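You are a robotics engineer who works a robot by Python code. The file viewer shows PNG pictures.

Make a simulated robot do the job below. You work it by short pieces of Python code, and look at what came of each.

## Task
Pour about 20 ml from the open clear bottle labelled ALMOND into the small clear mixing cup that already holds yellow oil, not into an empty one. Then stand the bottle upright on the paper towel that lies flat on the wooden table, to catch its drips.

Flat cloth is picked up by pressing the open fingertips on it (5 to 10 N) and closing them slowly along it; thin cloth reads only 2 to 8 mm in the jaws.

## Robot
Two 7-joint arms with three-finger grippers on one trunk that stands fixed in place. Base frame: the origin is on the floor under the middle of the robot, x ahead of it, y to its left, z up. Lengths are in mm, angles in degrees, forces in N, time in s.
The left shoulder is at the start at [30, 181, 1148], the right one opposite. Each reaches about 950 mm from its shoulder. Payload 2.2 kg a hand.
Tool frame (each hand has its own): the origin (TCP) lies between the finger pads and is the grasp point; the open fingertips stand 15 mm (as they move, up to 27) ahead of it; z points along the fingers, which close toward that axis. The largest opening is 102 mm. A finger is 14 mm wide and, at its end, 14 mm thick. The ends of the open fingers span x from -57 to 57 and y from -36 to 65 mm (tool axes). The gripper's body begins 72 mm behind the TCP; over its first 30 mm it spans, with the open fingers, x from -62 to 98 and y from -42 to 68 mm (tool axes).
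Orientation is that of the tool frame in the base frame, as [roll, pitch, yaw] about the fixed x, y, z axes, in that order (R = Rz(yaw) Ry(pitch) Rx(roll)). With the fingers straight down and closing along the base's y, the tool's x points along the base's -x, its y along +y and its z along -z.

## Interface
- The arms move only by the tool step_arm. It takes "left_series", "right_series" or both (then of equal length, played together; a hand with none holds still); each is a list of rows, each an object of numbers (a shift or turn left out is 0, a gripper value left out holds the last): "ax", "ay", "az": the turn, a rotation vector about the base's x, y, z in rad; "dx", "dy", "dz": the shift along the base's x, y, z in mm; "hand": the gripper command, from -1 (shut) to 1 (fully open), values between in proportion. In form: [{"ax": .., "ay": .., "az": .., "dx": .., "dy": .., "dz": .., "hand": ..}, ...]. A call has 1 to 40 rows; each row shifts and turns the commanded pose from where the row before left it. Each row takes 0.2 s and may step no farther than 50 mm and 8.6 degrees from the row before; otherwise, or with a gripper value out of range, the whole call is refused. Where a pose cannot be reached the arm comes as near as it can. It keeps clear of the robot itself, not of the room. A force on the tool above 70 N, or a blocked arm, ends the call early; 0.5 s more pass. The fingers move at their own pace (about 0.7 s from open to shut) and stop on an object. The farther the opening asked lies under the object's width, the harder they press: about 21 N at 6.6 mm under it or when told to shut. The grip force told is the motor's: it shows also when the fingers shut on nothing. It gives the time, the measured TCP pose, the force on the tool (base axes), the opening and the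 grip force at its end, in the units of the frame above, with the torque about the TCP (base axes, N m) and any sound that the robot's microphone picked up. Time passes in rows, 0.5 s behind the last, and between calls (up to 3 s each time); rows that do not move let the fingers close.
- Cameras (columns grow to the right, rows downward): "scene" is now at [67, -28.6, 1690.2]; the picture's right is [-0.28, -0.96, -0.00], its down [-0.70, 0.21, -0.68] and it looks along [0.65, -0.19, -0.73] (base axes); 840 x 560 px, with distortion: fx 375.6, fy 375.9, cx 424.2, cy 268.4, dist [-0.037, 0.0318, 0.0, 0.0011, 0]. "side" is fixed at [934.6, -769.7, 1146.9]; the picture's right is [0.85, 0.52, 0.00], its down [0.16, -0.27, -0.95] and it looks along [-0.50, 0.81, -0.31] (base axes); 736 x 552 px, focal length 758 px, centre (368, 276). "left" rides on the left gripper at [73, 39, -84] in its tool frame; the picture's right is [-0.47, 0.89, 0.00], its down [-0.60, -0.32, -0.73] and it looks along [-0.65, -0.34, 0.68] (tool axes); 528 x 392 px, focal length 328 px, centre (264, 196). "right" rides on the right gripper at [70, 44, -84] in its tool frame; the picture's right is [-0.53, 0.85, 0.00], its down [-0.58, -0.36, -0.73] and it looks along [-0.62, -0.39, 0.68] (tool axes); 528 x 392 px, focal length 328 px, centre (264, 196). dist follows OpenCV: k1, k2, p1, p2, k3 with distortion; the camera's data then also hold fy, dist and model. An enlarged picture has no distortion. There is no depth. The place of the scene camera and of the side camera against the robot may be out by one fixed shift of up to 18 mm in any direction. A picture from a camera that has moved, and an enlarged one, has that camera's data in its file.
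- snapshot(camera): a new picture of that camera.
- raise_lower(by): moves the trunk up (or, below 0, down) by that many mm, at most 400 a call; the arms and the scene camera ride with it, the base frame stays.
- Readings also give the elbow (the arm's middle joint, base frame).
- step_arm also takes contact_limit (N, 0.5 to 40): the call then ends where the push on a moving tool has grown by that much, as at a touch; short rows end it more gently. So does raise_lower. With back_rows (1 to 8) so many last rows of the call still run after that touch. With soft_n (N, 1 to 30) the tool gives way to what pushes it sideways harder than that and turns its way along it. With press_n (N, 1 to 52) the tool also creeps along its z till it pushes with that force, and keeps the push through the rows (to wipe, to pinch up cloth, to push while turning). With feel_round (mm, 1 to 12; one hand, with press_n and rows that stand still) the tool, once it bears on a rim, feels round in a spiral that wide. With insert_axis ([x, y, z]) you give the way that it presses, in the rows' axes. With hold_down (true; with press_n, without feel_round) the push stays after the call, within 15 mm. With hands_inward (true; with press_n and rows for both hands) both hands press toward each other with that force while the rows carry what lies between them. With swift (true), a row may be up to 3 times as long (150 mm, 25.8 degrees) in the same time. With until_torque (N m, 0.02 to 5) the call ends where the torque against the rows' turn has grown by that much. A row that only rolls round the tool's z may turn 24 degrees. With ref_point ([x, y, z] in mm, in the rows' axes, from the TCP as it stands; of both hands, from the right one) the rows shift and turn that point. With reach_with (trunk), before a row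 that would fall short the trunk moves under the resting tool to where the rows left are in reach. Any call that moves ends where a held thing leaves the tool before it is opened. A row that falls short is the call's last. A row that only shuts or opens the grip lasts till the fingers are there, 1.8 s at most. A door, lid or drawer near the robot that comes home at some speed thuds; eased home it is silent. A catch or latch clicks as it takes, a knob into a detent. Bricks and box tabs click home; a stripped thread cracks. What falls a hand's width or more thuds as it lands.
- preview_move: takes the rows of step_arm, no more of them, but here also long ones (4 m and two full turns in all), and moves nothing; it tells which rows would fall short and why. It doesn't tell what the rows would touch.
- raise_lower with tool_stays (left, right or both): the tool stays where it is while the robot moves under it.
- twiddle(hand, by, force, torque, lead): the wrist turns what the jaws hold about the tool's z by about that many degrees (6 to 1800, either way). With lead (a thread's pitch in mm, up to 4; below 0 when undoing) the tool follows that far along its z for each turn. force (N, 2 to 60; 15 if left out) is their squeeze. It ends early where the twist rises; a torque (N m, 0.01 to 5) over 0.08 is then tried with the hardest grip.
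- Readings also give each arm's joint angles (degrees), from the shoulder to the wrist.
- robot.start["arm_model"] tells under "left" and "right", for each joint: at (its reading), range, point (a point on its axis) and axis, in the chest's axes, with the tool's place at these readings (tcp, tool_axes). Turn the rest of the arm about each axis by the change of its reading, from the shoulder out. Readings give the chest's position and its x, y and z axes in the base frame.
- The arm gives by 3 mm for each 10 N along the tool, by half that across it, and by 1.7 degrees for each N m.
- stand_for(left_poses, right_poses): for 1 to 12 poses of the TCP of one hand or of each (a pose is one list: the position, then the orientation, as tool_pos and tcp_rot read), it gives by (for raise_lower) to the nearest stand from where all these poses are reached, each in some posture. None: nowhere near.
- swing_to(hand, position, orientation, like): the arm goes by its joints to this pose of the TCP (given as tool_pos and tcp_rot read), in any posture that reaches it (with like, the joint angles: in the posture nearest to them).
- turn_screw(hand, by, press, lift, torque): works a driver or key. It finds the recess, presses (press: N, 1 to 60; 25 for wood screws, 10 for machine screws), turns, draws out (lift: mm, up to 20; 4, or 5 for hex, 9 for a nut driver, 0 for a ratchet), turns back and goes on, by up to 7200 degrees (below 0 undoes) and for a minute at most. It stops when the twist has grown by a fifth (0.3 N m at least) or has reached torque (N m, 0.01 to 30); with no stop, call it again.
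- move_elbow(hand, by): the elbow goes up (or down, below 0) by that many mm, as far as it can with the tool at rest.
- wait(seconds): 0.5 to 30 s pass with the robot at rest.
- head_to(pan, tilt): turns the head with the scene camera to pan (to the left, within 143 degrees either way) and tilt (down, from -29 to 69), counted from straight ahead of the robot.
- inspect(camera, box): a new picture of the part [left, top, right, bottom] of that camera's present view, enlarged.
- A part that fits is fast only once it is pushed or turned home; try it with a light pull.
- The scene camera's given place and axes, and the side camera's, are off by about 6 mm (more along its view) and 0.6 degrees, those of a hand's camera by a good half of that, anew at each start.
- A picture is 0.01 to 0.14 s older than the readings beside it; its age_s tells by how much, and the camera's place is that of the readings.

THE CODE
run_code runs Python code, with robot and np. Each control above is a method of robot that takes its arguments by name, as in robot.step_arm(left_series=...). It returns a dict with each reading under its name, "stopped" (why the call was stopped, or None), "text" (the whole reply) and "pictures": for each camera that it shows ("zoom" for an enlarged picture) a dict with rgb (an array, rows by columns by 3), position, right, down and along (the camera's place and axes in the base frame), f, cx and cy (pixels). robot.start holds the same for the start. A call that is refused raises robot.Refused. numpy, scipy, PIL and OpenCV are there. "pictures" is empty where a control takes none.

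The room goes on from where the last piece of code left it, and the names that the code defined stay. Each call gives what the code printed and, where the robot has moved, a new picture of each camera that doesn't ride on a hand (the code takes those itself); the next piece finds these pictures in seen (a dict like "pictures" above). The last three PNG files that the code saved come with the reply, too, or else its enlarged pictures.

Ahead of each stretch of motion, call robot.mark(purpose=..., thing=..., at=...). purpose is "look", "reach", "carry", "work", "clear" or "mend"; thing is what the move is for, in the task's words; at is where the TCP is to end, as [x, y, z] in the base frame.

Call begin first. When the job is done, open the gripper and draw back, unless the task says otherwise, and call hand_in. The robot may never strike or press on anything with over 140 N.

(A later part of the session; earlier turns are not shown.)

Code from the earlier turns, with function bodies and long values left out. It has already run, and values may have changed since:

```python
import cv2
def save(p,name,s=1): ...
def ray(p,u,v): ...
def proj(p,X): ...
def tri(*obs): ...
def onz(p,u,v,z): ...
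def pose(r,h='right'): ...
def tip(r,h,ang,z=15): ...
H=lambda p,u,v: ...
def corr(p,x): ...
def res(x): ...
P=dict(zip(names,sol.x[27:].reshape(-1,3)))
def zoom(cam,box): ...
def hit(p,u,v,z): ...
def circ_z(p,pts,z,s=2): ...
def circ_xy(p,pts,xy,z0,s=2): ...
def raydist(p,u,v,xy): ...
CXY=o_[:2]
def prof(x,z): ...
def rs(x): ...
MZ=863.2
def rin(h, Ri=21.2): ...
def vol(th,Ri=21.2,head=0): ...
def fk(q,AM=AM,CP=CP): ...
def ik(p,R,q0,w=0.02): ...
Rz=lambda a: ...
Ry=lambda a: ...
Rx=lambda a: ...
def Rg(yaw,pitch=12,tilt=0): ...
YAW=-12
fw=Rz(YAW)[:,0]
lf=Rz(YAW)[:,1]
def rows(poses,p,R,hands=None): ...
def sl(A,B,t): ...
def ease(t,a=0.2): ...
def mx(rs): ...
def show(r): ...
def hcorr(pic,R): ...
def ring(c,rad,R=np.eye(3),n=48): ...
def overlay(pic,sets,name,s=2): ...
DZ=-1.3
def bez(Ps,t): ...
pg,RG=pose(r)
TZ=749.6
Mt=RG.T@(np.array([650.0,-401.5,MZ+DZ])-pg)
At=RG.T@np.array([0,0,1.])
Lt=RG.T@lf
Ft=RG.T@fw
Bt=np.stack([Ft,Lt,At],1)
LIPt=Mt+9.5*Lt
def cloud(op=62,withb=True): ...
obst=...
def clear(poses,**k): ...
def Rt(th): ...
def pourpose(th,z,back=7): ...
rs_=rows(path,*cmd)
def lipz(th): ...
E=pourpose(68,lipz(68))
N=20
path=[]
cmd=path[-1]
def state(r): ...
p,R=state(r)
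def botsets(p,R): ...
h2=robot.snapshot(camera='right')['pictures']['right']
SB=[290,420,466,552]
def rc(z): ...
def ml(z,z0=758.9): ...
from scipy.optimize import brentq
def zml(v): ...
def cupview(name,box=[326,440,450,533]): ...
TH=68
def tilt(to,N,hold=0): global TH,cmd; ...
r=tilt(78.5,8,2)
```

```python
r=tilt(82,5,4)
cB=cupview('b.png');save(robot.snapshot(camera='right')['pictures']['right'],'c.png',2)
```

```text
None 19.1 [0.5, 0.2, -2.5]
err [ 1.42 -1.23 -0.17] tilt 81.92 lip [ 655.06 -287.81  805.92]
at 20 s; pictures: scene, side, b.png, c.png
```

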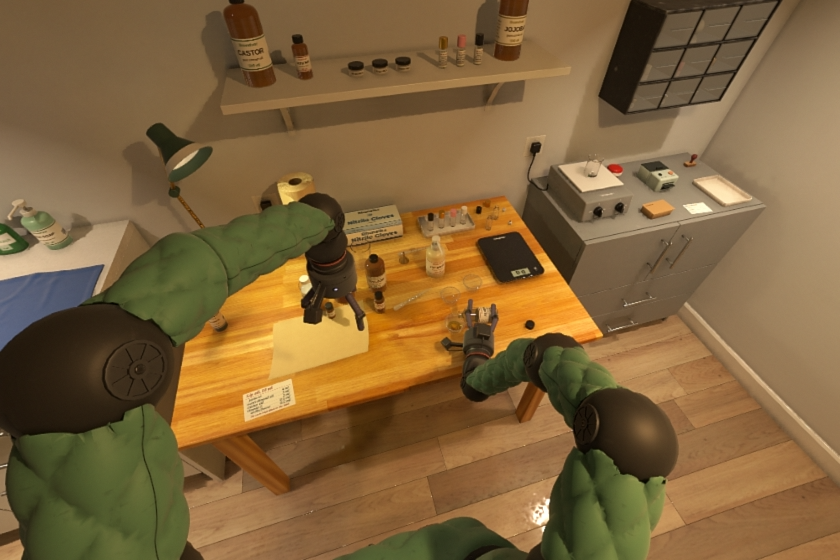

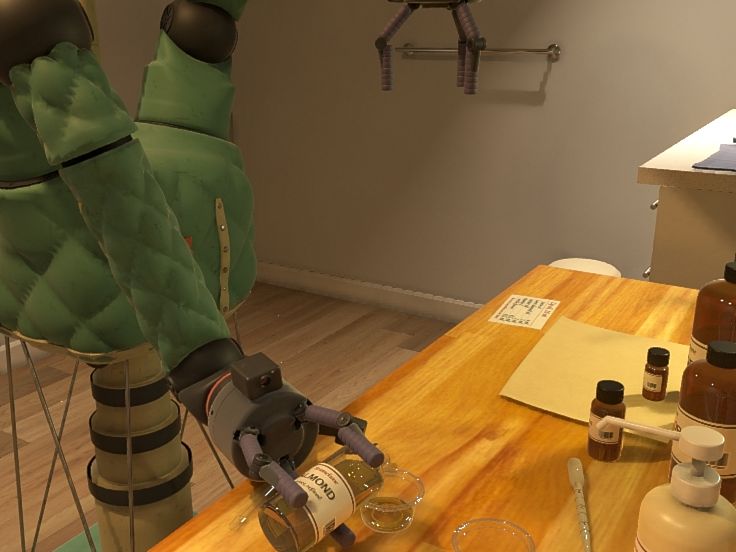

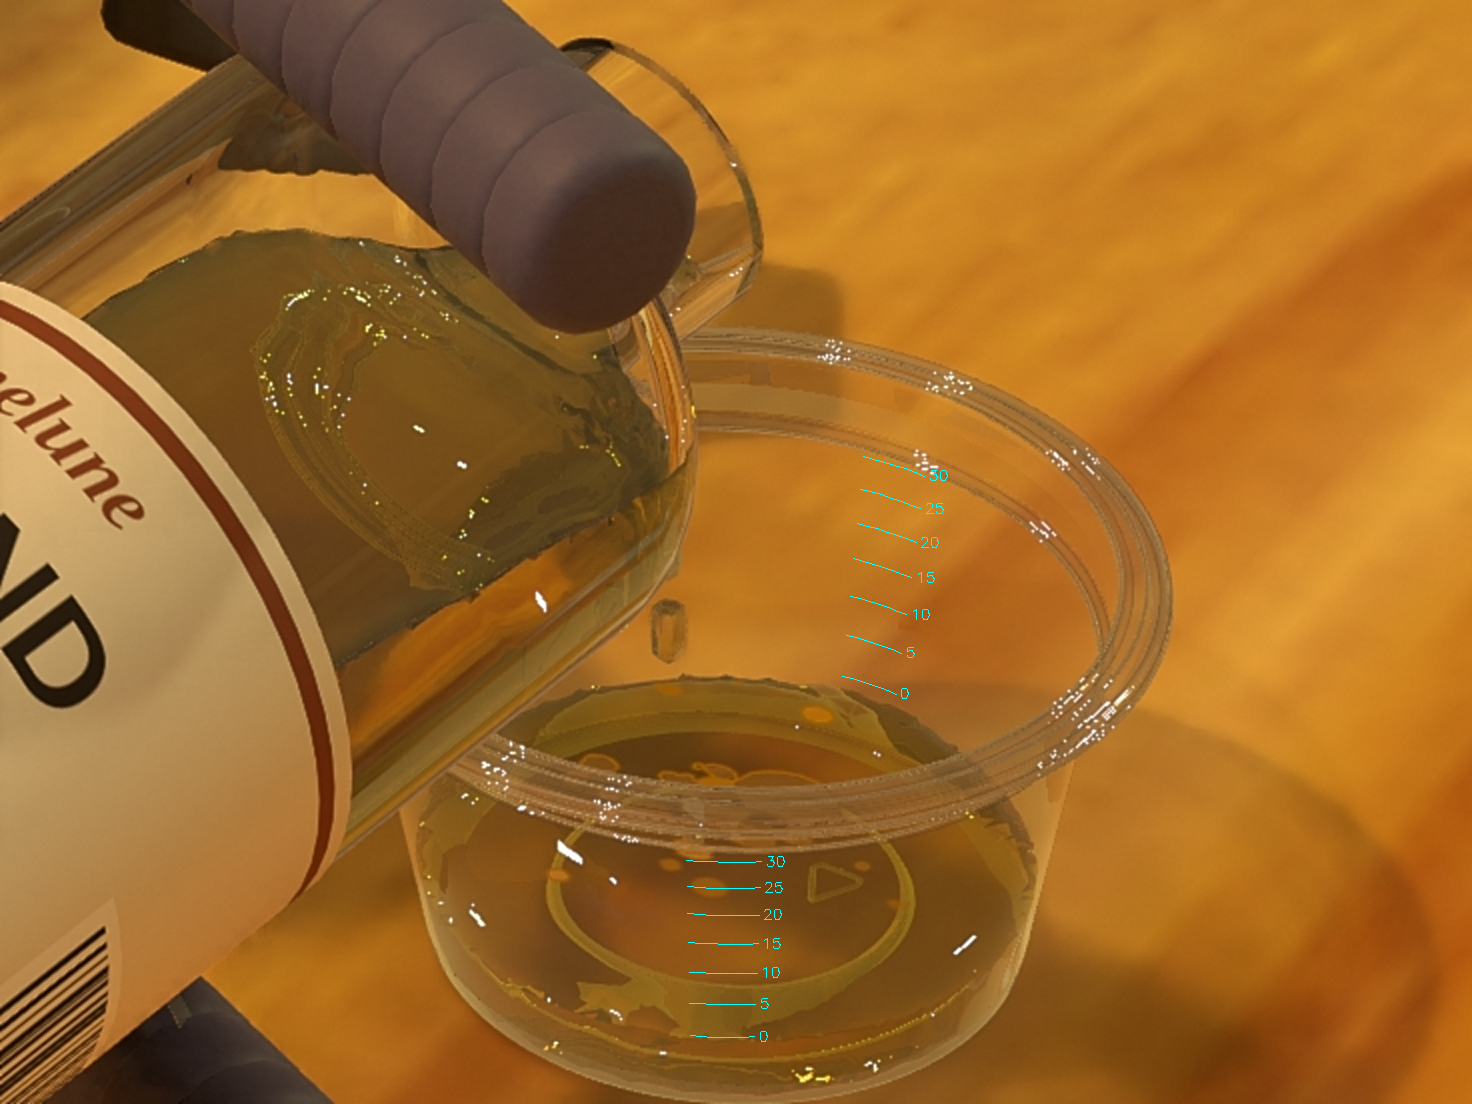

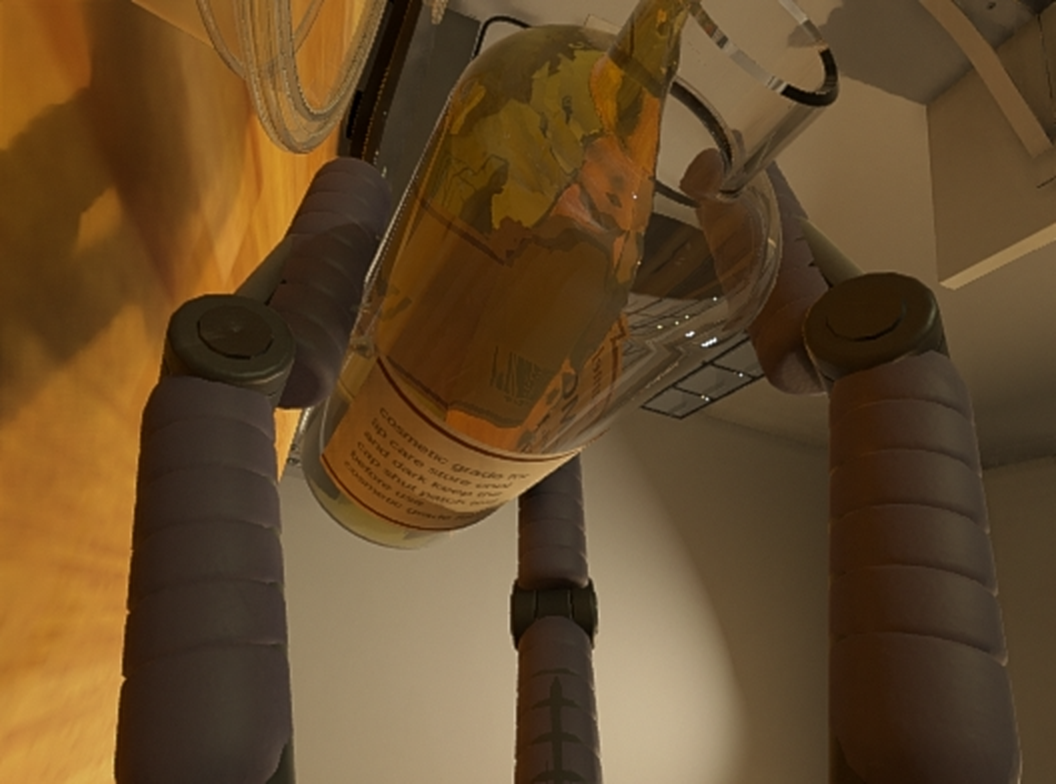

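```python
BK=7
def tilt(to,N,hold=0,back=None):
    global cmd,TH,BK
    if back is None:back=BK
    ts=[ease(i/N,0.3) for i in range(1,N+1)]+[1]*hold
    path=[pourpose(TH+(to-TH)*t,lipz(TH+(to-TH)*t),BK+(back-BK)*t) for t in ts]
    r=robot.step_arm(right_series=rows(path,*cmd));cmd=path[-1];TH=to;BK=back;print(r['stopped'],r['time_s'],r['right_force']);state(r);return r
r=tilt(84,4,4,back=2)
cB=cupview('b.png');save(zoom('scene',[430,304,480,337]),'c.png')
```

```text
None 24.9 [0.4, -0.4, -1.8]
err [-0.6  -0.84  0.35] tilt 83.87 lip [ 653.96 -282.49  805.99]
at 26 s; pictures: scene, side, b.png, c.png
```

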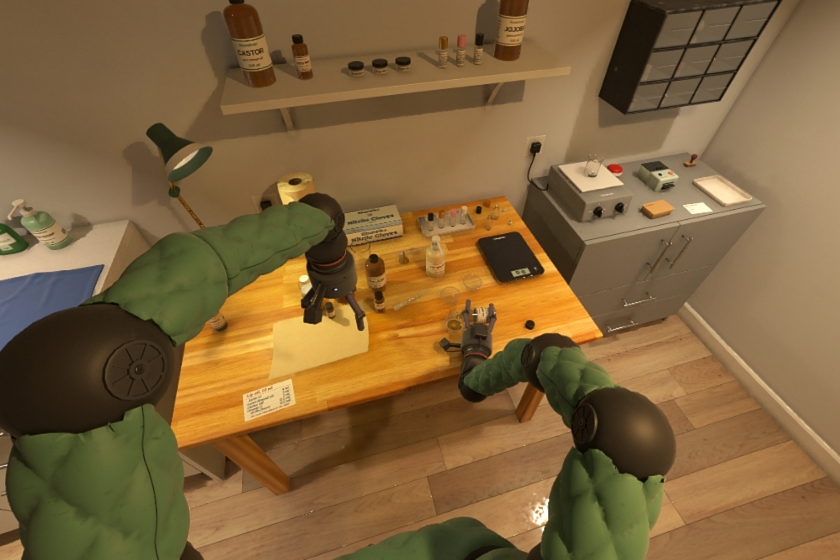

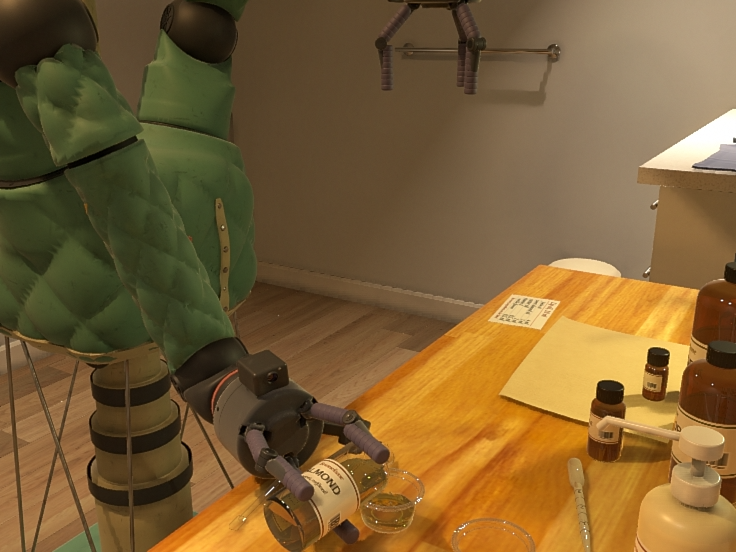

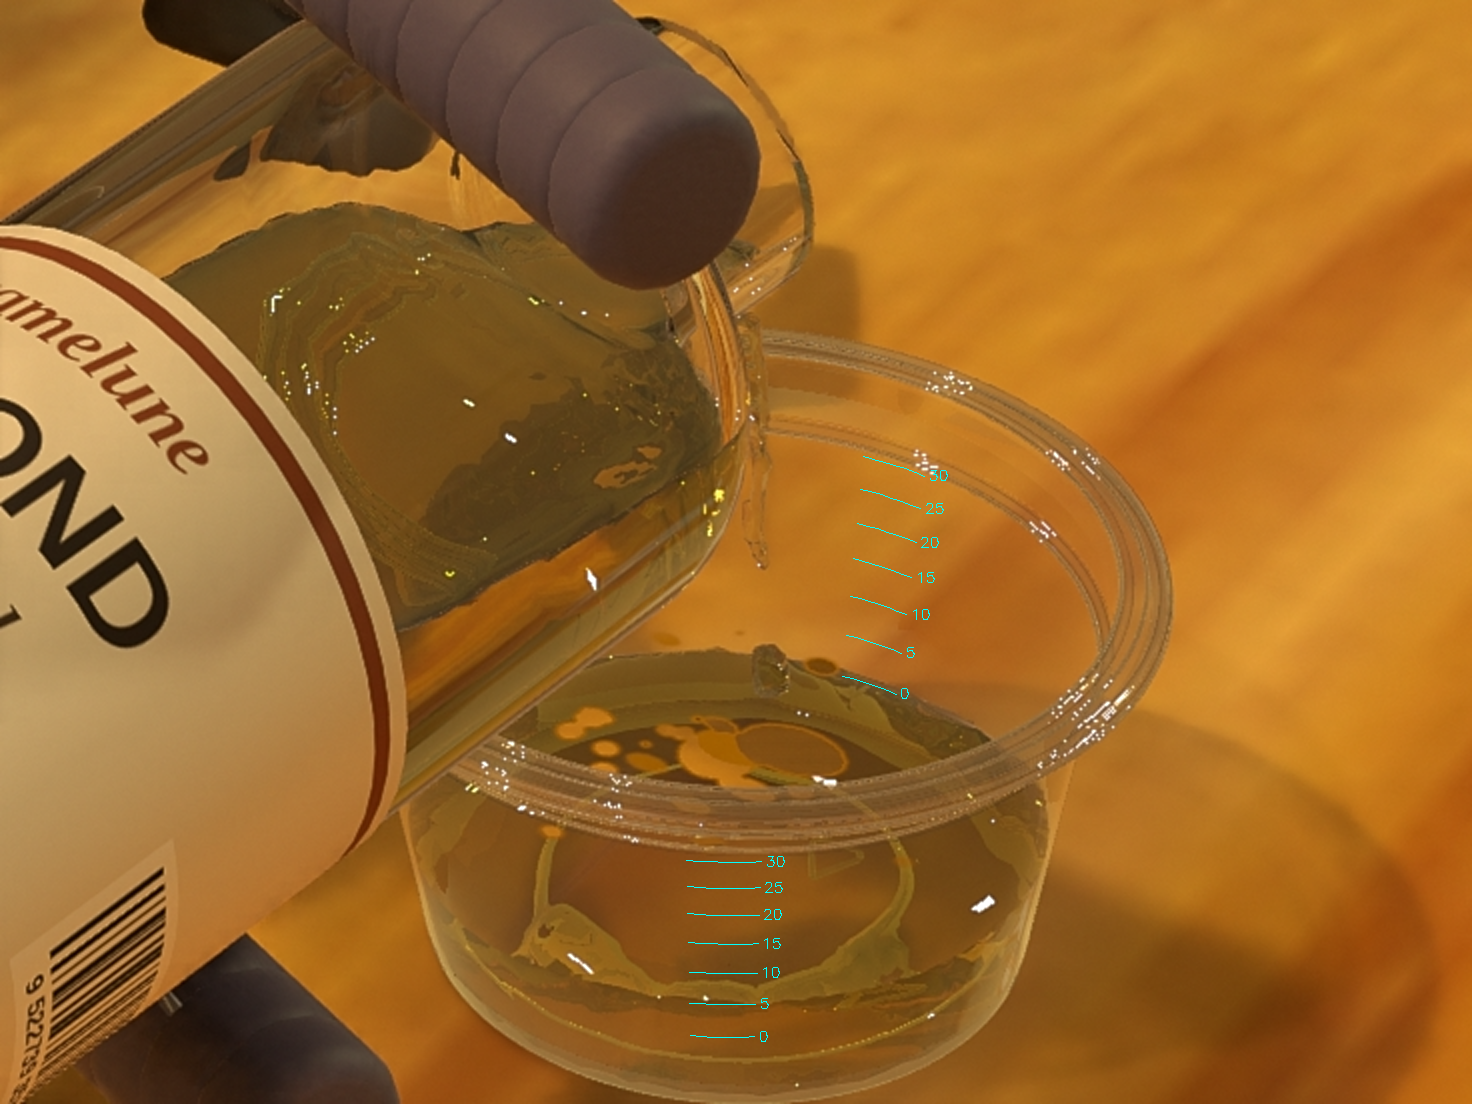

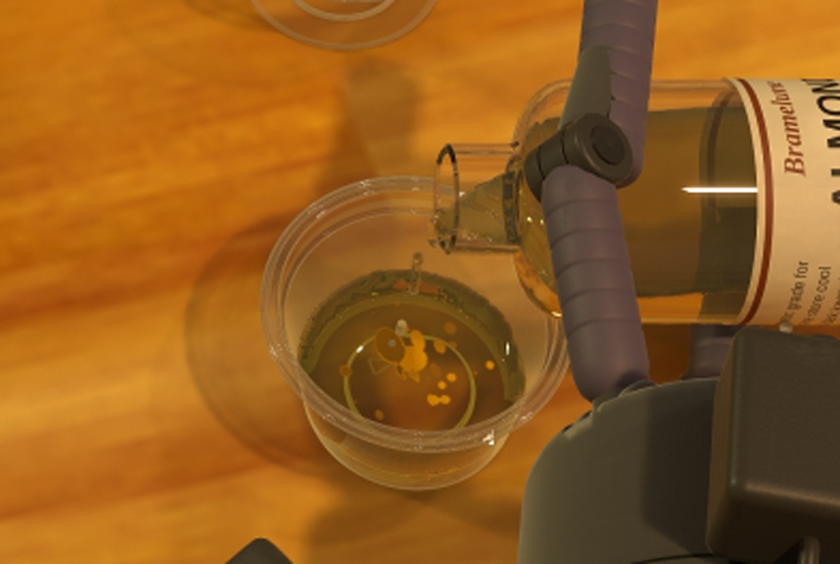

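```python
r=tilt(85.2,3,1)
cB=cupview('b.png')
```

```text
None 29.8 [-0.8, 0.4, -0.5]
err [-0.37 -0.13  0.15] tilt 85.13 lip [ 654.17 -281.78  805.63]
at 30 s; pictures: scene, side, b.png
```

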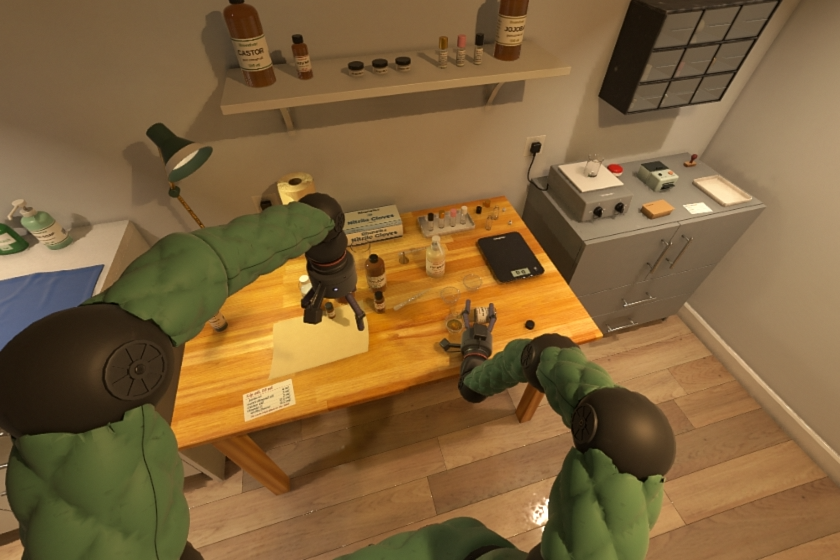

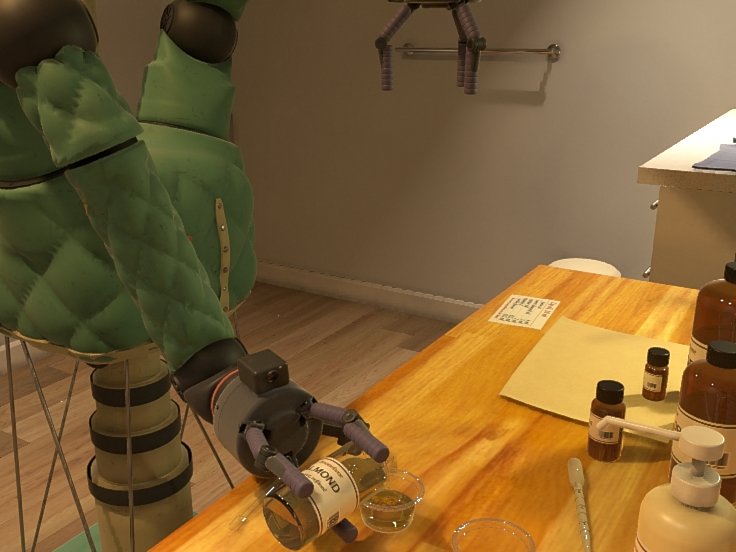

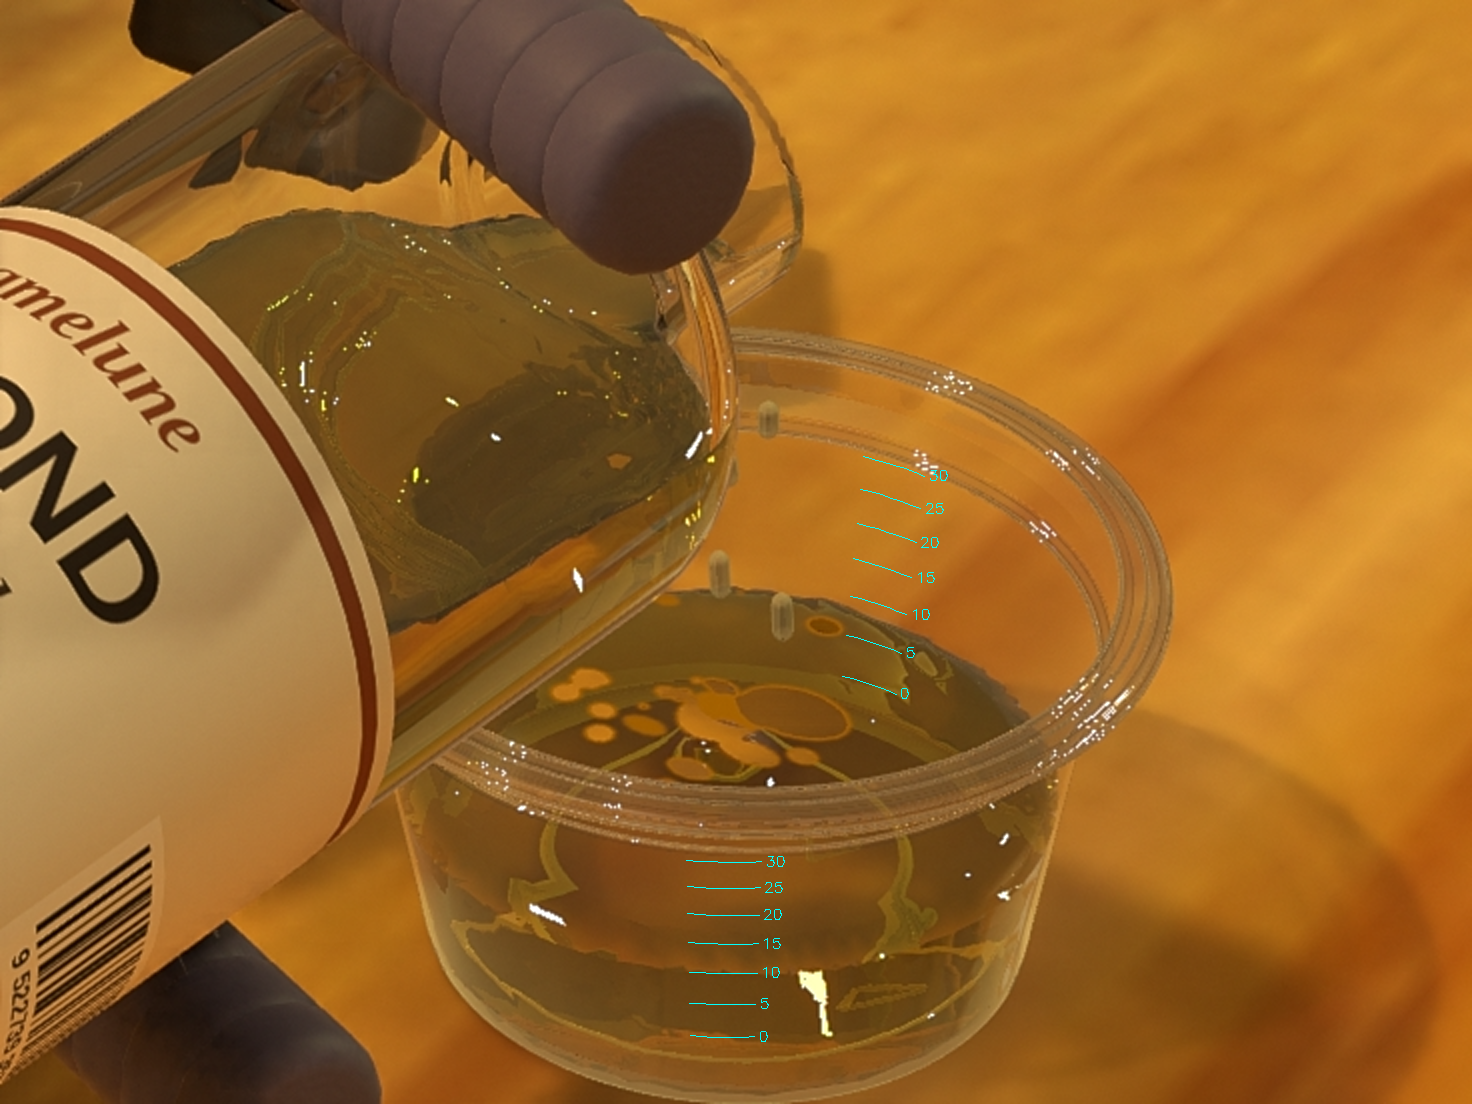

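```python
r=tilt(85.8,2,0)
cB=cupview('b.png')
```

```text
None 34.0 [0.1, 0.9, -1.1]
err [ 0.6   0.92 -0.15] tilt 85.82 lip [ 655.03 -280.74  805.17]
at 34 s; pictures: scene, side, b.png
```

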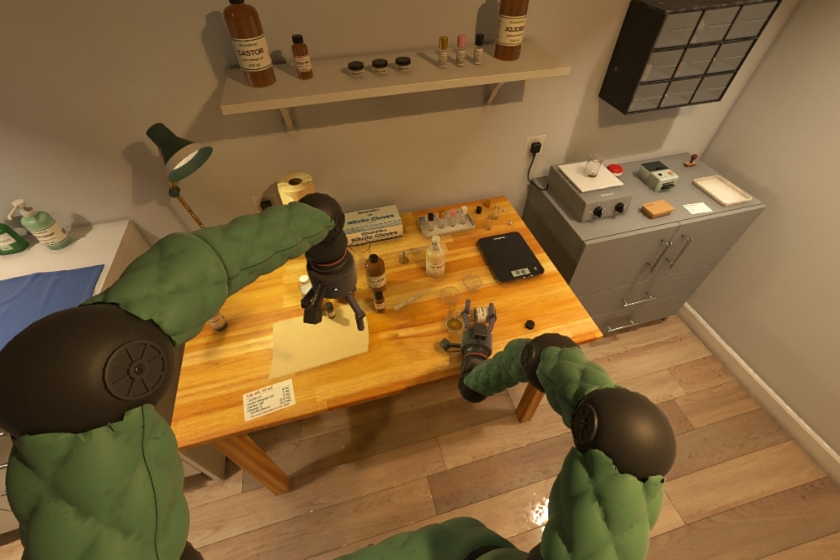

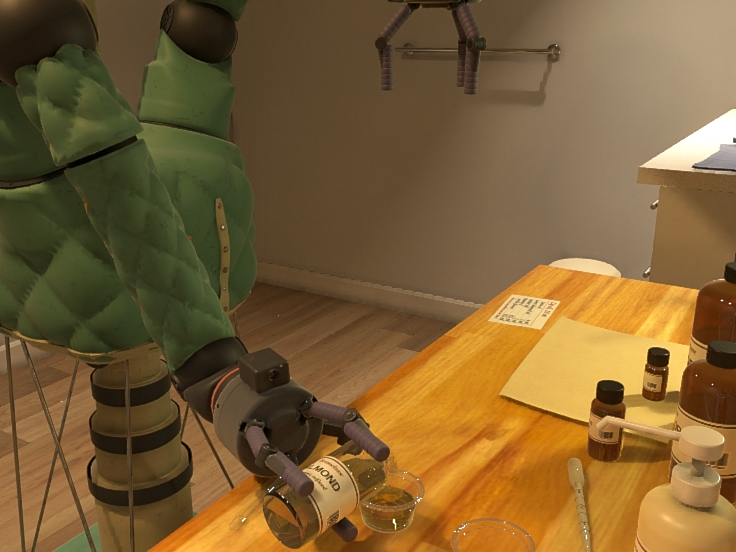

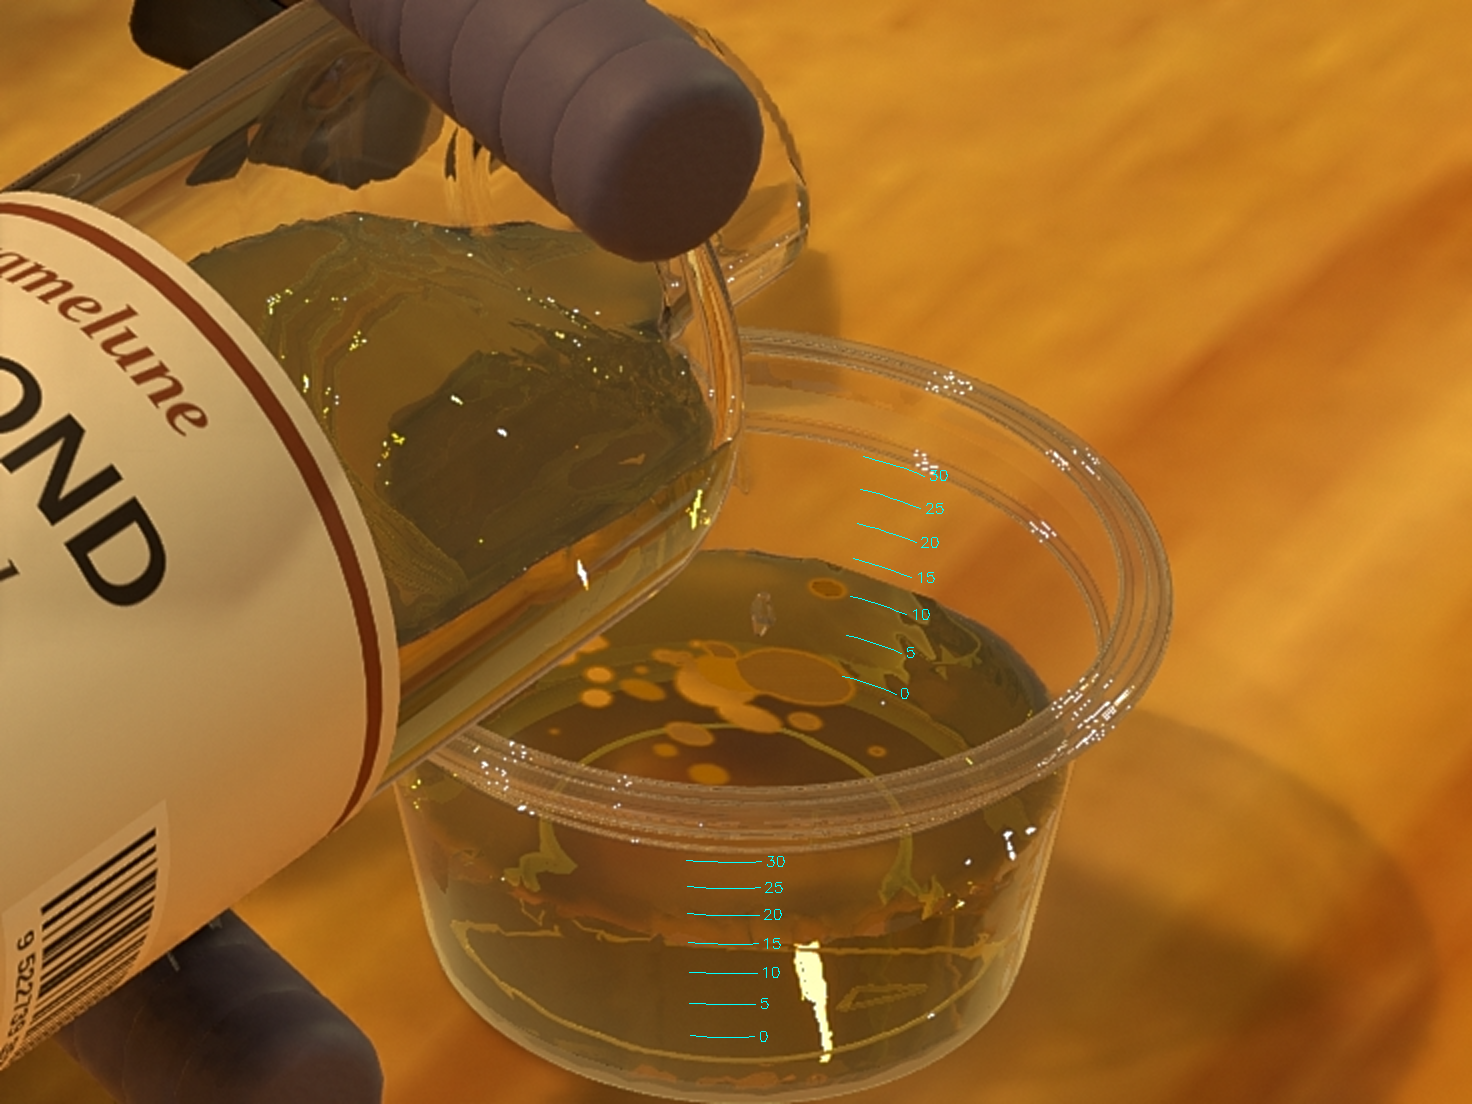

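```python
N=8;ths=[TH]*3+[TH+(60-TH)*ease(i/N,0.25) for i in range(1,N+1)]+[60]*2
path=[pourpose(t,lipz(t)+2*(85.8-t)/25.8,2+4*(85.8-t)/25.8) for t in ths]
cl=clear(path);print(cl)
r=robot.step_arm(right_series=rows(path,*cmd));cmd=path[-1];TH=60;BK=6;print(r['stopped'],r['time_s'],r['right_force']);state(r)
cB=cupview('b.png');save(zoom('scene',[420,290,510,350]),'c.png')
```

```text
{('bottle', 'table'): (14.6, 7), ('bottle', 'cup'): (7.0, 5), ('fingers', 'table'): (11.2, 5), ('fingers', 'cup'): (4.1, 10), ('body', 'table'): (22.3, 5), ('body', 'cup'): (34.6, 3), ('cam', 'table'): (12.6, 0), ('cam', 'cup'): (26.9, 0)}
None 40.0 [0.3, 0.3, -0.6]
err [ 0.14 -0.38  0.16] tilt 59.94 lip [ 653.92 -286.    833.22]
at 40 s; pictures: scene, side, b.png, c.png
```

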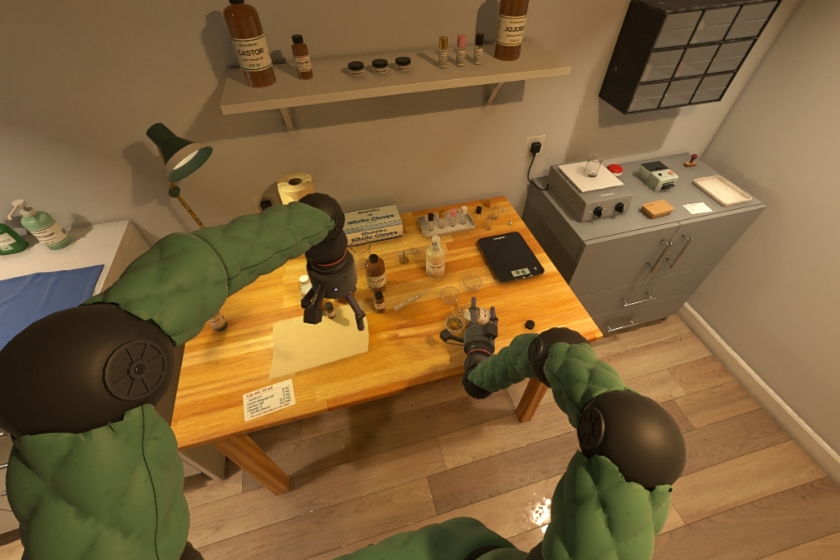

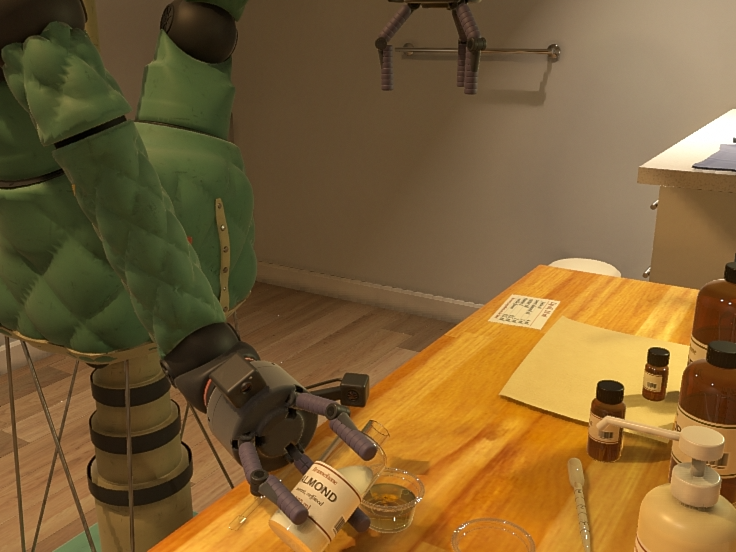

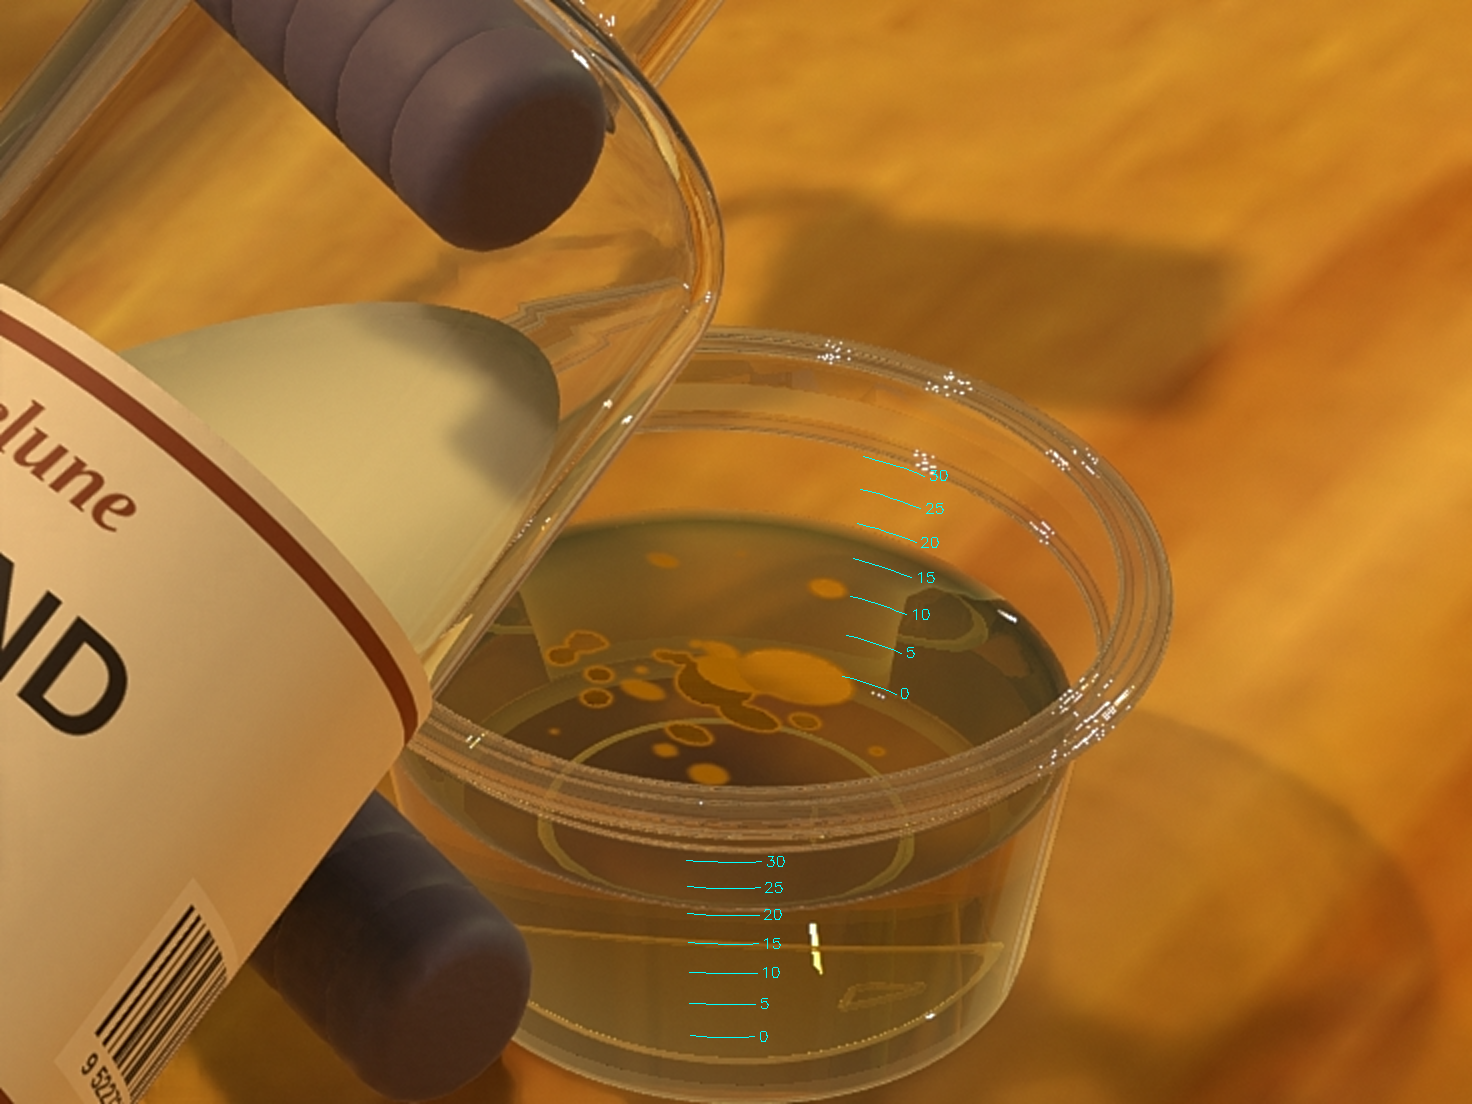

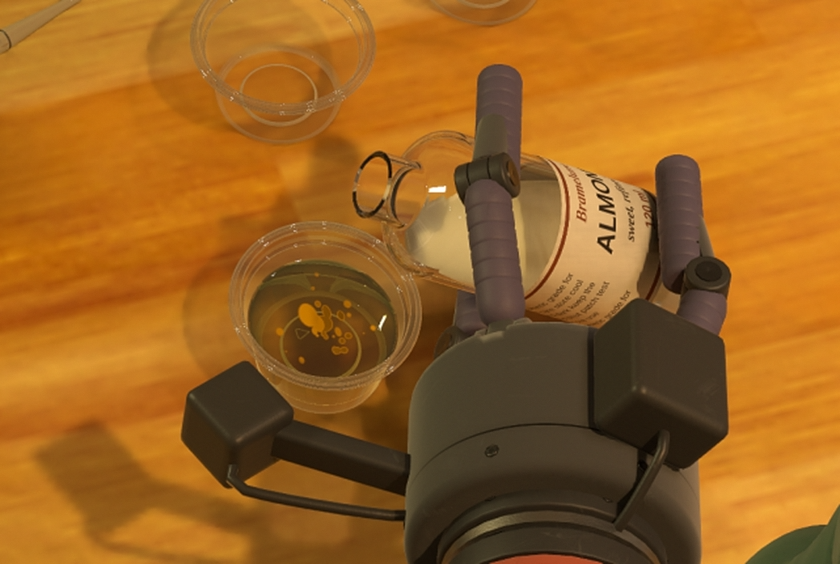

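```python
YP=25;RP=Rz(YP-YAW)@RG
BASEt=RG.T@(np.array([650.0,-401.5,TZ])-pg)
PL=np.array([716,80,TZ])-RP@BASEt;print(PL)
A=cmd[0];E=PL+[0,0,11];N=34;path=[]
tt=np.linspace(0,1,400);cur=np.array([bez([A,A+[0,-8,85],A+[5,40,75],E+[-20,-90,55],E+[0,0,60],E],t) for t in tt])
sarc=np.r_[0,np.cumsum(np.linalg.norm(np.diff(cur,axis=0),axis=1))]
for i in range(1,N+1):
    u=i/N;s=(0.5-0.5*np.cos(np.pi*u))
    a=np.array([np.interp(s*sarc[-1],sarc,cur[:,k]) for k in range(3)])
    path.append((a,Rz((YP-YAW)*ease((u-0.25)/0.68,0.3))@Rt(60*(1-ease(u/0.42,0.3)))))
print(clear(path));rs_=rows(path,*cmd);print(mx(rs_))
q=np.array(r['right_joint angles'])
LF=np.array([tip(r,'left',a,z) for a in(90,210,330) for z in(15,-20,-50)]+[[473,55,1183]])
for i,(a,B) in enumerate(path):
    q,e=ik(a,B,q);pts=fk(q)[2];seg=np.vstack([np.linspace(pts[k],pts[k+1],15) for k in(2,3,4)])
    if i%3==0:print(i,a,q,round(e,1),np.linalg.norm(seg[:,None]-LF,axis=2).min().round())
print(robot.preview_move(right_series=rs_+[{'dz':-12}])['text'])
```

```text
[720.48  70.73 801.3 ]
{('bottle', 'table'): (11.3, 33), ('bottle', 'cup'): (19.5, 0), ('fingers', 'table'): (18.0, 33), ('fingers', 'cup'): (4.4, 0), ('body', 'table'): (32.7, 33)}
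(np.float64(22.545529687177726), np.float64(6.011424897121479))
0 [ 641.26 -346.81  820.88] [ 24.03  39.9   65.21  56.17  -1.02 -72.94  41.98] 0.0 314.0
3 [ 641.39 -347.27  836.32] [ 23.78  35.53  65.46  59.62  -1.44 -70.18  52.41] 0.0 313.0
6 [ 643.71 -334.62  865.44] [ 22.    28.72  65.58  65.24  -1.64 -65.93  70.13] 0.0 301.0
9 [ 651.4  -290.56  880.35] [ 17.46  26.37  65.81  67.8   -0.13 -63.78  87.42] 0.0 270.0
12 [ 661.81 -232.6   882.83] [ 12.49  27.71  65.87  67.48  -0.09 -62.79  98.85] 0.0 236.0
15 [ 673.72 -168.02  880.23] [  7.24  31.13  65.28  65.4   -0.6  -61.47  99.83] 0.0 200.0
18 [ 686.19 -101.96  874.89] [  2.41  35.88  63.75  62.1   -2.41 -59.05 100.27] 0.0 167.0
21 [698.24 -39.53 867.48] [ -1.67  41.58  61.28  57.95  -5.27 -55.85 101.41] 0.0 138.0
24 [708.85  14.21 857.48] [ -4.4   47.78  58.03  53.48 -10.06 -52.2  103.73] 0.0 118.0
27 [716.87  53.63 842.42] [ -5.98  54.27  54.58  49.   -14.56 -49.39 106.25] 0.0 106.0
30 [720.26  69.71 821.55] [ -6.01  59.79  52.16  45.45 -17.28 -48.49 107.71] 0.0 108.0
33 [720.48  70.73 812.3 ] [ -5.72  61.62  51.56  44.32 -17.69 -48.6  107.85] 0.0 112.0
every row is in reach
at 40 s; pictures: scene, side
```

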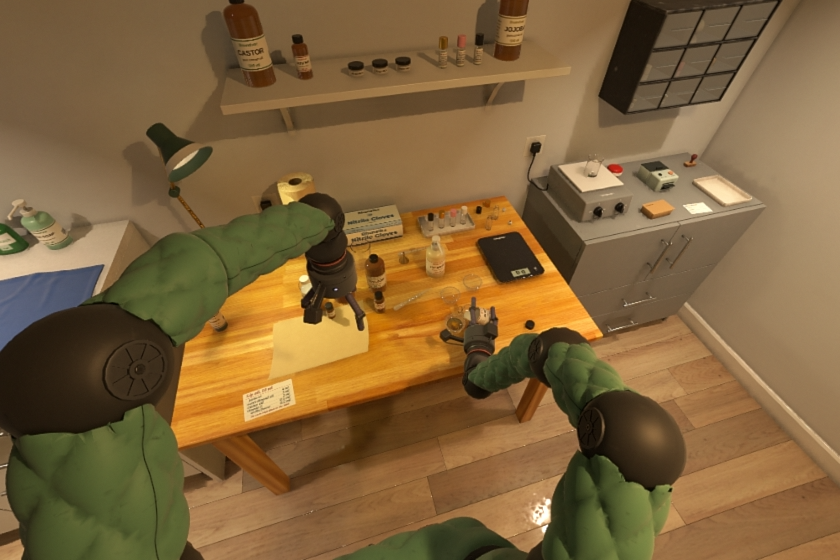

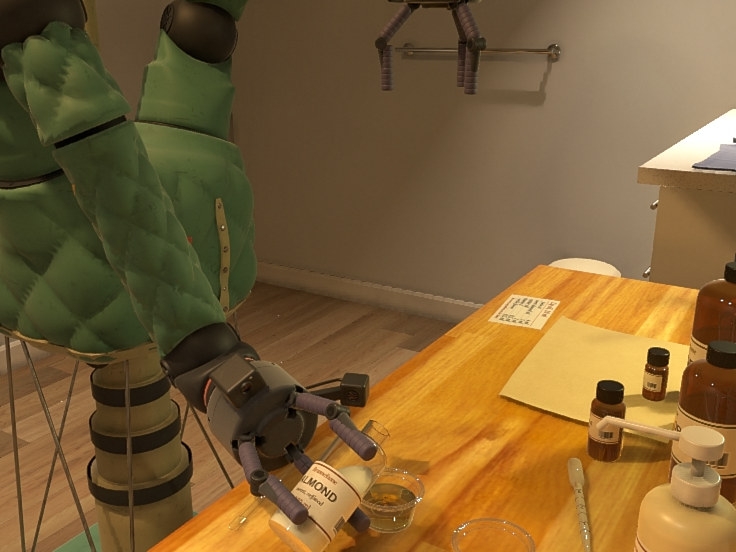

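```python
robot.mark(purpose='carry',thing='ALMOND bottle to the paper towel',at=[float(v) for v in PL])
r=robot.step_arm(right_series=rs_);cmd=path[-1];show(r);p,R=state(r)
h3=robot.snapshot(camera='right')['pictures']['right'];save(h3,'a.png',2)
overlay(zoom('side',[500,270,700,420]),botsets(p,R),'b.png');cC=cupview('c.png')
```

```text
{'stopped': None, 'time_s': 47.6, 'right_tool_pos': [720.3, 72.1, 814.0], 'right_tcp_rot': [103.9, -29.2, 108.2], 'right_force': [-0.4, -0.2, -1.3], 'right_moment': [-0.03, 0.0, 0.03], 'right_width': 61.2, 'right_grasp_force': 20.0, 'right_joint angles': [-6.1, 60.6, 51.6, 45.5, -17.3, -48.9, 107.4], 'right_elbow': [350.9, -143.8, 1147.9], 'chest position': [4.5, 1.5, 1146.0], 'left_tool_pos': [547.2, 16.6, 1098.6]}
>> right joints allow a turn about the tool's z of: [60.0, -280.0]
err [-0.18  1.37  1.7 ] tilt 0.13 lip [711.84  90.1  874.57]
at 48 s; pictures: scene, side, a.png, b.png, c.png
```

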